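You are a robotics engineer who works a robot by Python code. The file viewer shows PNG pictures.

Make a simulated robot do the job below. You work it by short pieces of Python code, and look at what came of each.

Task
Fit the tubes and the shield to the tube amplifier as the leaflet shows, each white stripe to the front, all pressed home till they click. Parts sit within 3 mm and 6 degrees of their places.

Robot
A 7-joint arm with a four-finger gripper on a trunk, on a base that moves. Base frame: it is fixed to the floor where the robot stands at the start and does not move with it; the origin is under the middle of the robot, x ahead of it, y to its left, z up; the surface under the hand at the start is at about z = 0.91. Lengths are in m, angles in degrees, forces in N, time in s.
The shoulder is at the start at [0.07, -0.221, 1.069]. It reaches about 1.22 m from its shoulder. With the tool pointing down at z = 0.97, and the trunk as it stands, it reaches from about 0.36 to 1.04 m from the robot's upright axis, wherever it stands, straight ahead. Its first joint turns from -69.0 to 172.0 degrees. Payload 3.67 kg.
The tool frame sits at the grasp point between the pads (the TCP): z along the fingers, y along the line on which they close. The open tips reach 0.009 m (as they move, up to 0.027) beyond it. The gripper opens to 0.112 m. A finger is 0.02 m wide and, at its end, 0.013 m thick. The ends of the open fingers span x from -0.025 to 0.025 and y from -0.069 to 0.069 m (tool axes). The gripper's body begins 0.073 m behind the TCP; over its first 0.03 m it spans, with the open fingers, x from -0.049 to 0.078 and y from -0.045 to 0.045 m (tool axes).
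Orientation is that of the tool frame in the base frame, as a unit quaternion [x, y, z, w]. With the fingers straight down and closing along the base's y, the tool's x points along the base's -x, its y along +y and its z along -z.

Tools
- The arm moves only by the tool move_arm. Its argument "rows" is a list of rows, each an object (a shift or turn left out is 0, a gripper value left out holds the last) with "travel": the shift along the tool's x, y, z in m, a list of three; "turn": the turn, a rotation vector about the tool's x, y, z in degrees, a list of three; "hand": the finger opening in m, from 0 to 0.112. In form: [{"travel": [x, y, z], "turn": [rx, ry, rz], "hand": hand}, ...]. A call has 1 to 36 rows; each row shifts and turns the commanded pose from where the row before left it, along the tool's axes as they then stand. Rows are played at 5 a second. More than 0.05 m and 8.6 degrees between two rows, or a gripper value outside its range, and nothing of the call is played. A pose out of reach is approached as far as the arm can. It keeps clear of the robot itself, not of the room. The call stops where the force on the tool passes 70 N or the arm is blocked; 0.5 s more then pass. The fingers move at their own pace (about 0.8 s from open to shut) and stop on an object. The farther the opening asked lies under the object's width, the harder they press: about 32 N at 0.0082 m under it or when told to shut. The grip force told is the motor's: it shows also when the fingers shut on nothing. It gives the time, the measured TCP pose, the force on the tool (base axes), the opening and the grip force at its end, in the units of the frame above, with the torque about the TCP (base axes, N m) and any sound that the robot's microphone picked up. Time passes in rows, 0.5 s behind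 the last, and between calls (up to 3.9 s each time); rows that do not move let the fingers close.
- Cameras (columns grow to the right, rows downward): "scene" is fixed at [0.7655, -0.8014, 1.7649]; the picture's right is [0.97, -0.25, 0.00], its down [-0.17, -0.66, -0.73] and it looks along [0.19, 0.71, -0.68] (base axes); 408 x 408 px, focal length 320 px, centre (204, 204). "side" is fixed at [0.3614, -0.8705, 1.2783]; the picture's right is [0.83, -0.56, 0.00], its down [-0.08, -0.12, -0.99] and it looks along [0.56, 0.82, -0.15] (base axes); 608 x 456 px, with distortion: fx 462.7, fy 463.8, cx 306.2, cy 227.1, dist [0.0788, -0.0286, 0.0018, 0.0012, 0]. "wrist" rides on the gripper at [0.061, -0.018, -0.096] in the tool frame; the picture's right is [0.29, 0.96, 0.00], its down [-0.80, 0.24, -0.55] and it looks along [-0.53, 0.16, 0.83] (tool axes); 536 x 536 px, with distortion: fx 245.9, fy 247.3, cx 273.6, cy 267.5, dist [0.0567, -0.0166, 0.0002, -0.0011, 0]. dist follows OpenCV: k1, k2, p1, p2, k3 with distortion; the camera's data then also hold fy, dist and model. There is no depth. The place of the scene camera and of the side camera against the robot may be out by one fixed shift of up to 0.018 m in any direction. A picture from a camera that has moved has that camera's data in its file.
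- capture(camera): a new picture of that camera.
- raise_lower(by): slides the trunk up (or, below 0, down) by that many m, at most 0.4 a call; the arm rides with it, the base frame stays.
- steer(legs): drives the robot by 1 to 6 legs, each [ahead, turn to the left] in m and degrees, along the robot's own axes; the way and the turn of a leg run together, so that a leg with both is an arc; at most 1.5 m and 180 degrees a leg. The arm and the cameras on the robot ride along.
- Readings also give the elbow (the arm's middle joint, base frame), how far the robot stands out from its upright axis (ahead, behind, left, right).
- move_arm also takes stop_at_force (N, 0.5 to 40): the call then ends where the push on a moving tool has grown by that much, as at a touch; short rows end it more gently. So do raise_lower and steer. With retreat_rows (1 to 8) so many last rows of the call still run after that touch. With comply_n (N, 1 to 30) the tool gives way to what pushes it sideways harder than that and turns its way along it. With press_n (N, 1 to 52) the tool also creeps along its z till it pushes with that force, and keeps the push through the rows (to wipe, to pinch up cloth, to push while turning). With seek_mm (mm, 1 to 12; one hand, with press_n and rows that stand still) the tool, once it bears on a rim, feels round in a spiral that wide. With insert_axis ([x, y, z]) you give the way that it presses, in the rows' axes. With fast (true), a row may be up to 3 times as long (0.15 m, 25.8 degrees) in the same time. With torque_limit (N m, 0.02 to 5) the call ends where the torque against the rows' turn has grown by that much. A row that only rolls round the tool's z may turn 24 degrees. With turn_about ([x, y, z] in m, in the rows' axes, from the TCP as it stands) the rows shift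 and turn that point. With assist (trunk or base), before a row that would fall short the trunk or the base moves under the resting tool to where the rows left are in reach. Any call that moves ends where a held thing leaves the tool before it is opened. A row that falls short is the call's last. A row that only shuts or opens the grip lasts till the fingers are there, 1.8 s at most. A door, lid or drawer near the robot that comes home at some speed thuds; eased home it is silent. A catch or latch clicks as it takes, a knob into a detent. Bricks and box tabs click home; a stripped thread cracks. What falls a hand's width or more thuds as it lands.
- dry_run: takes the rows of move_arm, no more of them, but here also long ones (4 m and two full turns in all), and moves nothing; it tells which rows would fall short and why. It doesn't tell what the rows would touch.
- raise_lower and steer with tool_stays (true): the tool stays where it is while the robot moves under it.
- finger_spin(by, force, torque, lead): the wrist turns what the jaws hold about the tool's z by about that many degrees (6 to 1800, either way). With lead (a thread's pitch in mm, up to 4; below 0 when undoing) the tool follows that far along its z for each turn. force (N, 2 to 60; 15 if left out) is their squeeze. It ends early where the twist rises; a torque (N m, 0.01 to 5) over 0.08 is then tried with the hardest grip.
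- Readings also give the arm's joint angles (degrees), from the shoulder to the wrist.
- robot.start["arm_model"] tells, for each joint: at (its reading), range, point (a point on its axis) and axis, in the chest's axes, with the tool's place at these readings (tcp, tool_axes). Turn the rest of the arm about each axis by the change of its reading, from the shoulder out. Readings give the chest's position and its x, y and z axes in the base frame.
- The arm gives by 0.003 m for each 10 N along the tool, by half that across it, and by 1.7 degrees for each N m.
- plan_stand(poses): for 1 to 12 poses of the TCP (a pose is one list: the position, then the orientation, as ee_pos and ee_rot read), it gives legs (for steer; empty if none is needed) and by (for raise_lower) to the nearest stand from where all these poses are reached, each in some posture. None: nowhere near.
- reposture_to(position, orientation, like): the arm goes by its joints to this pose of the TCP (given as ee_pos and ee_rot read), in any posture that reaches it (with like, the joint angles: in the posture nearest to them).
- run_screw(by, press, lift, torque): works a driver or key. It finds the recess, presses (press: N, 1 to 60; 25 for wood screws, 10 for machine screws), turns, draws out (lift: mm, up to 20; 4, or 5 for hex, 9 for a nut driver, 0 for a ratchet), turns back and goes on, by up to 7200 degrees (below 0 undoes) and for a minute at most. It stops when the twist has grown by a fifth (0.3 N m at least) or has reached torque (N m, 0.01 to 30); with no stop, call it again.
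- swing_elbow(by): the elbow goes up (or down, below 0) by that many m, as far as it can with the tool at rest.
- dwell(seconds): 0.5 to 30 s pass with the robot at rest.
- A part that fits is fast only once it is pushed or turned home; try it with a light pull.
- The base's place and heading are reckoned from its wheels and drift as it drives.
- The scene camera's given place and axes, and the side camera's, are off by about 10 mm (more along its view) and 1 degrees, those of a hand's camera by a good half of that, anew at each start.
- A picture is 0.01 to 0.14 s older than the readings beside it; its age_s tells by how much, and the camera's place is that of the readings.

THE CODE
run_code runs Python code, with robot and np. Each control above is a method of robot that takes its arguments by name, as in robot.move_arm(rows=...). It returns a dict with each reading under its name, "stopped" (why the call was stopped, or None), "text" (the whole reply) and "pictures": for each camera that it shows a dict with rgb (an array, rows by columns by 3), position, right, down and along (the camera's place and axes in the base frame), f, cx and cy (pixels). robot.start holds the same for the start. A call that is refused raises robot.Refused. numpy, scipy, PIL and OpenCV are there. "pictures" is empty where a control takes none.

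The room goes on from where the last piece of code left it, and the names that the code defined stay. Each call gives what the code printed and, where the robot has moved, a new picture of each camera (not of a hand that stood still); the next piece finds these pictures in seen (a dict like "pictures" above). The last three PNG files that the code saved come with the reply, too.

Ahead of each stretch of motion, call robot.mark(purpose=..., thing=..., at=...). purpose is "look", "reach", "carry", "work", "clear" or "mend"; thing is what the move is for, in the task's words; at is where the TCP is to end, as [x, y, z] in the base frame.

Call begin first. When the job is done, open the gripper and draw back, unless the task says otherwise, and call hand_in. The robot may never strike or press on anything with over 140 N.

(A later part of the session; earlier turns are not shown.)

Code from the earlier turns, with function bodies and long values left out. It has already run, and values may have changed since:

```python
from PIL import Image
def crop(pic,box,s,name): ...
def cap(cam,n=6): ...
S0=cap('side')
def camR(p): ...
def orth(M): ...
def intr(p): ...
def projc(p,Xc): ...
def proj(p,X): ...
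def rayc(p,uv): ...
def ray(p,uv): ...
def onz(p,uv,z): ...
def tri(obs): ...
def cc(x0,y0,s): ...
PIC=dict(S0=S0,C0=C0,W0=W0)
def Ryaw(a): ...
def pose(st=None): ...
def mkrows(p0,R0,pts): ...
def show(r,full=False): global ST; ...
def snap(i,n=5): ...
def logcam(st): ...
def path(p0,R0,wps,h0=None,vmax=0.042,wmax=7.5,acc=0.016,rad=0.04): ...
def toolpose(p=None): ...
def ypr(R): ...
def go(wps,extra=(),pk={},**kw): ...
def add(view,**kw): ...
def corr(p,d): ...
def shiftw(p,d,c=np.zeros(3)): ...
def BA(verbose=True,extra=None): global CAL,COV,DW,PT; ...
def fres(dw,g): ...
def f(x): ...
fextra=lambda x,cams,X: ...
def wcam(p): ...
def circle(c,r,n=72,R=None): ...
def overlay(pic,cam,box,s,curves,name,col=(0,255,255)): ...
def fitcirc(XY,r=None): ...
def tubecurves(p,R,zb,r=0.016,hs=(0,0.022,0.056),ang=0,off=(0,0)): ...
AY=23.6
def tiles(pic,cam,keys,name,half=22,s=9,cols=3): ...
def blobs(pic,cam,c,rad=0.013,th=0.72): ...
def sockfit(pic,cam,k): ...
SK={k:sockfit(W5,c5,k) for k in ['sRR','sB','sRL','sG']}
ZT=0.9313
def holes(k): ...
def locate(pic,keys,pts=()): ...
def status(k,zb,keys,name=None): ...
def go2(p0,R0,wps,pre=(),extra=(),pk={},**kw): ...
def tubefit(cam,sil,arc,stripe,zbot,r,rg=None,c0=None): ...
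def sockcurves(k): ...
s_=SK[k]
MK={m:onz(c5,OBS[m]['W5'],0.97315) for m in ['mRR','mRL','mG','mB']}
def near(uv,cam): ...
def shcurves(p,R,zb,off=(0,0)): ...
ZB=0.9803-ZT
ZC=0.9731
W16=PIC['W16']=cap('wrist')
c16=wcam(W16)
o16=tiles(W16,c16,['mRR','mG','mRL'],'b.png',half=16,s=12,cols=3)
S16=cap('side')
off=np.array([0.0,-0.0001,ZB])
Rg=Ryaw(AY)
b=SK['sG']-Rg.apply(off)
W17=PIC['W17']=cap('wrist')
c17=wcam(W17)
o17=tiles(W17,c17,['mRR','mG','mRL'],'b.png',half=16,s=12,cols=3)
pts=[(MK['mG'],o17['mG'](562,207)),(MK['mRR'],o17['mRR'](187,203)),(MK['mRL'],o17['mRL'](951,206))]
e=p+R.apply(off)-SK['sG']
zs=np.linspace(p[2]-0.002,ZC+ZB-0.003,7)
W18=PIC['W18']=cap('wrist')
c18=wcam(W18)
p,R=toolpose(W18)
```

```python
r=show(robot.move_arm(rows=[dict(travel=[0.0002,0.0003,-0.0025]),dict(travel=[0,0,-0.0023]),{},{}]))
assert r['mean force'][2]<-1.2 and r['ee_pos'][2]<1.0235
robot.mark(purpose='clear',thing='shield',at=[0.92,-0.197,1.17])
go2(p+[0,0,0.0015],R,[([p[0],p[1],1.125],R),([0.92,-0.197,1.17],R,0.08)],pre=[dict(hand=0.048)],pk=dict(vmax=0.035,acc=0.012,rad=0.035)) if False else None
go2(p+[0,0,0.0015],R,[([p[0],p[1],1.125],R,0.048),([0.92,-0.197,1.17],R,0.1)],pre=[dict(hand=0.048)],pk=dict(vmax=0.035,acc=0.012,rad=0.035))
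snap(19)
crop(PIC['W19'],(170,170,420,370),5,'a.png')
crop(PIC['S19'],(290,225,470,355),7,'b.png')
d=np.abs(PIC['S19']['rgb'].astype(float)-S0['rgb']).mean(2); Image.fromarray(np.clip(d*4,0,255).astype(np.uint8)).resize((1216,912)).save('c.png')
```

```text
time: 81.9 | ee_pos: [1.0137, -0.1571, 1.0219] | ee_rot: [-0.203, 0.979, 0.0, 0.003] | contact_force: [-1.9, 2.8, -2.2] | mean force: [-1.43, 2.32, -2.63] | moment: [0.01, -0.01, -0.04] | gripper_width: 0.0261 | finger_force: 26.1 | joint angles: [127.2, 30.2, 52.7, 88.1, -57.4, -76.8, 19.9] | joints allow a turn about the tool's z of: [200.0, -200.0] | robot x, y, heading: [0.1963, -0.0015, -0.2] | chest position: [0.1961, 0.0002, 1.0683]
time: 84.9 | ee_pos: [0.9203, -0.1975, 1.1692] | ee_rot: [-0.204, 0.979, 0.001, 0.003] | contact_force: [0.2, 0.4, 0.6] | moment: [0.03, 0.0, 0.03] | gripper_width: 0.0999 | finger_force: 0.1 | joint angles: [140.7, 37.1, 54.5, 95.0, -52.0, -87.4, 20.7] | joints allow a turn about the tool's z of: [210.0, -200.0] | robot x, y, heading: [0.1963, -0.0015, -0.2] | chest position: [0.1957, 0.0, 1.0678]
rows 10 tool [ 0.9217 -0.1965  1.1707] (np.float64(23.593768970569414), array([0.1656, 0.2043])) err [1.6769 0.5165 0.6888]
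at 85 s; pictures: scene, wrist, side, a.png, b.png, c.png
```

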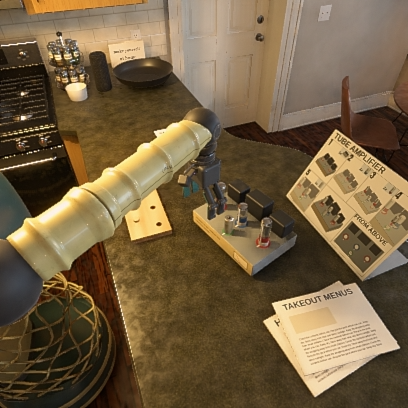

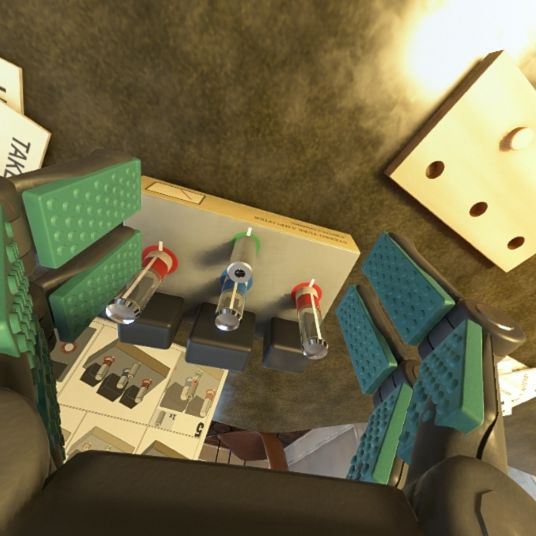

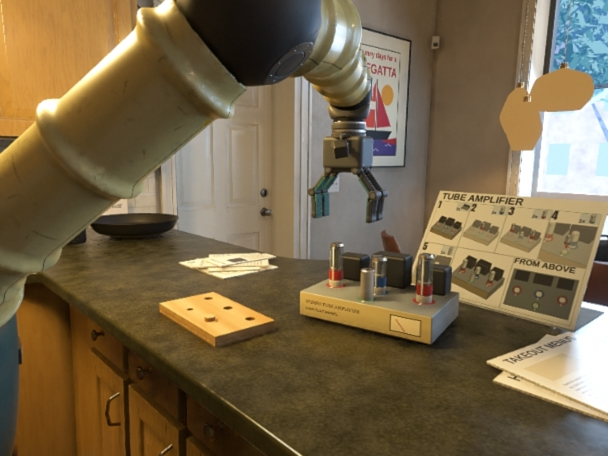

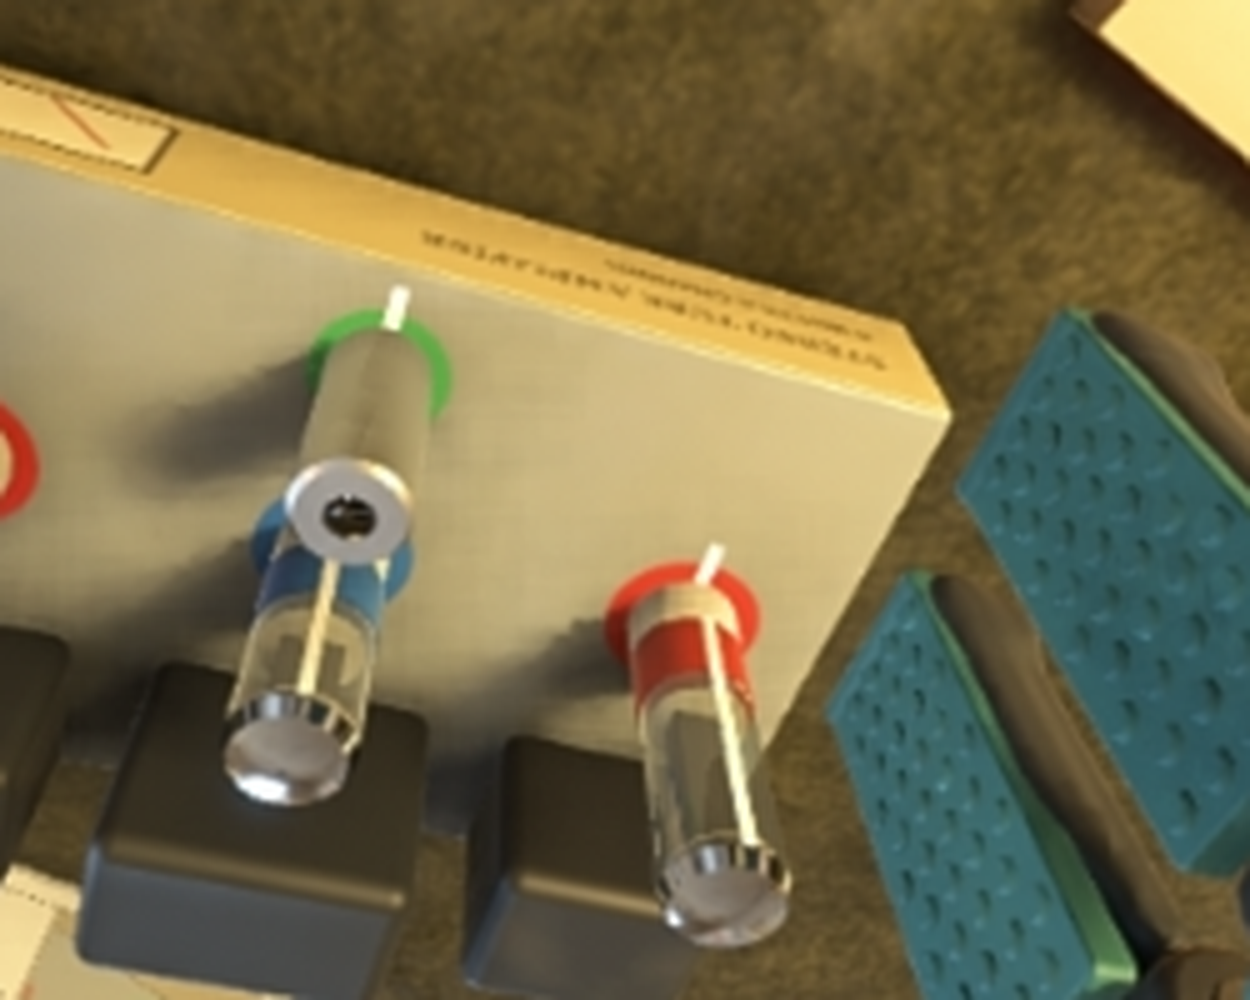

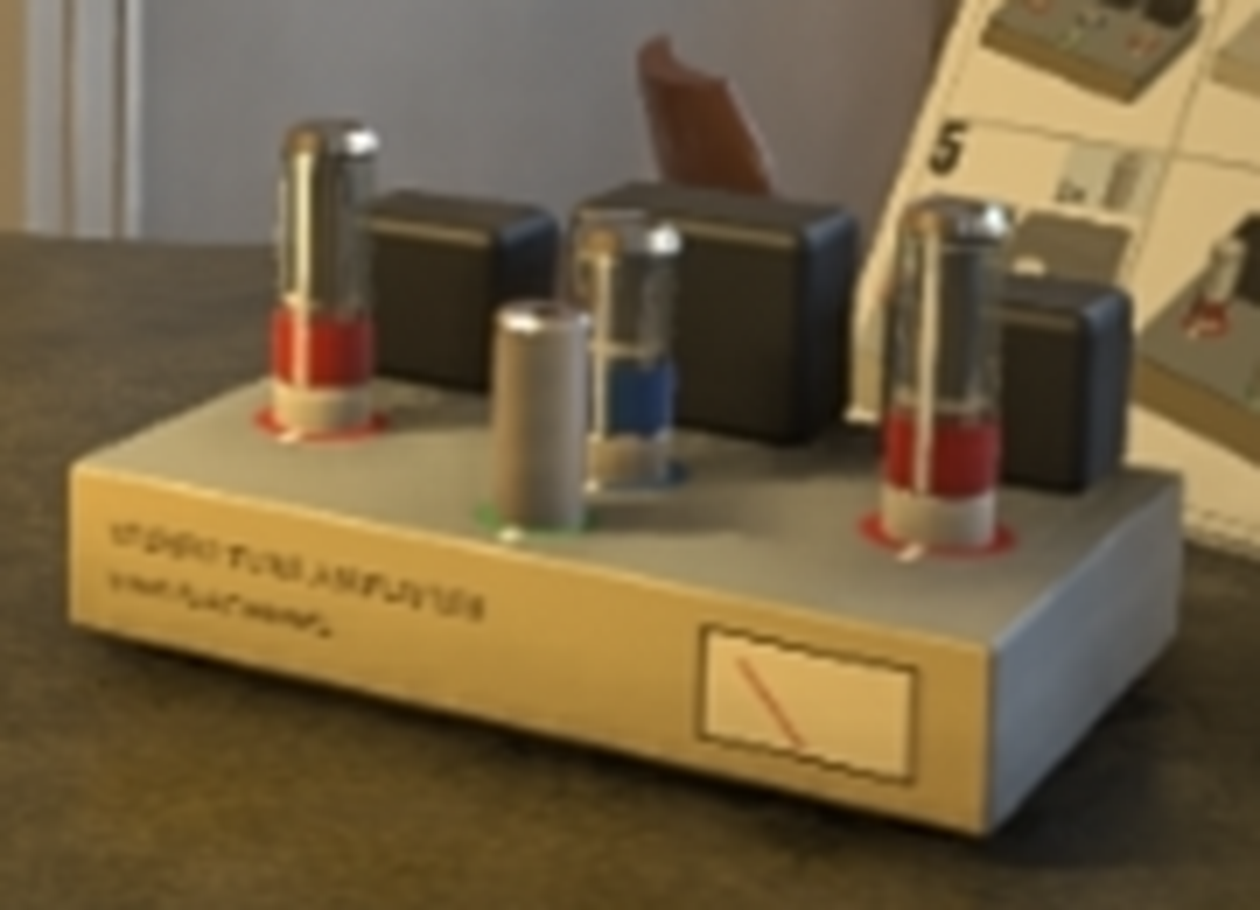

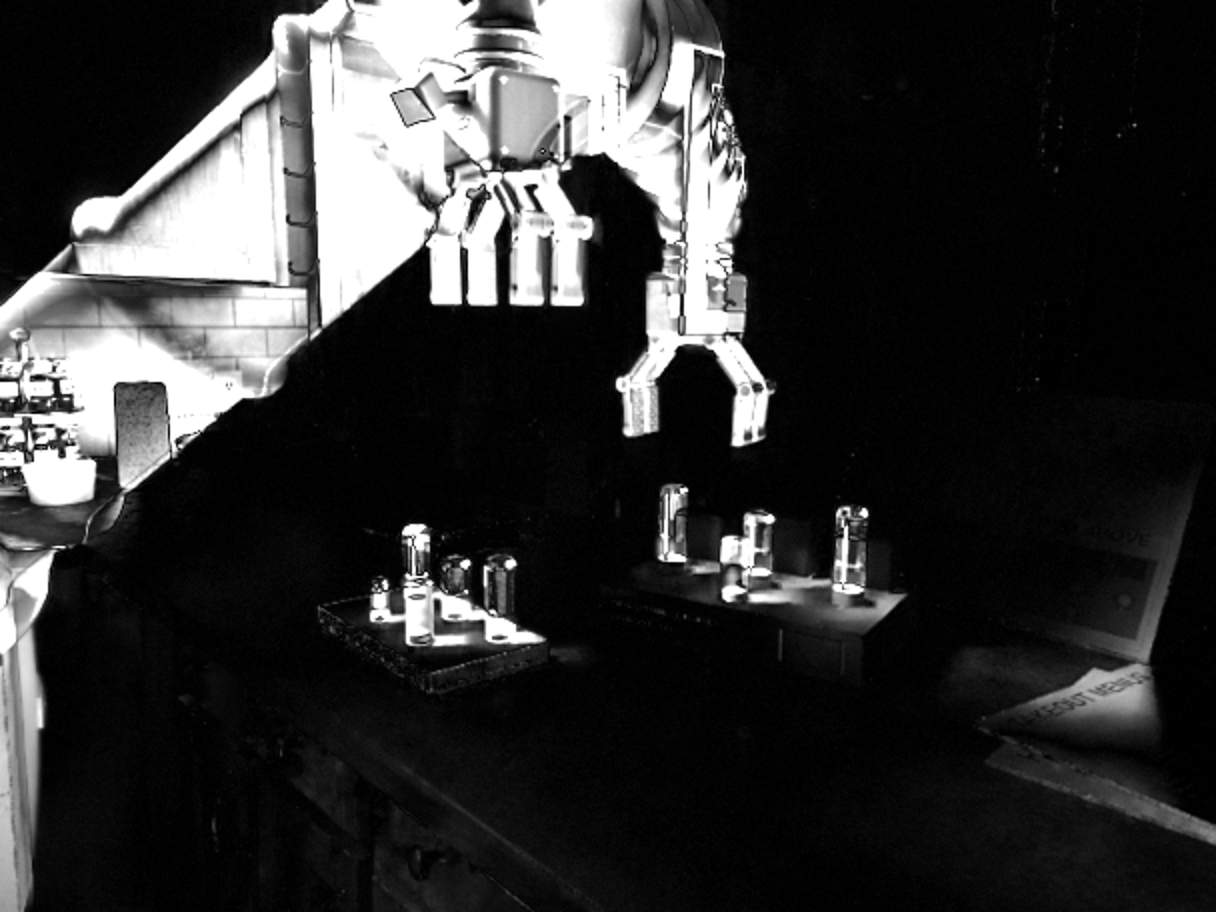

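Request:
hand_in()

```text
Handed in.
```

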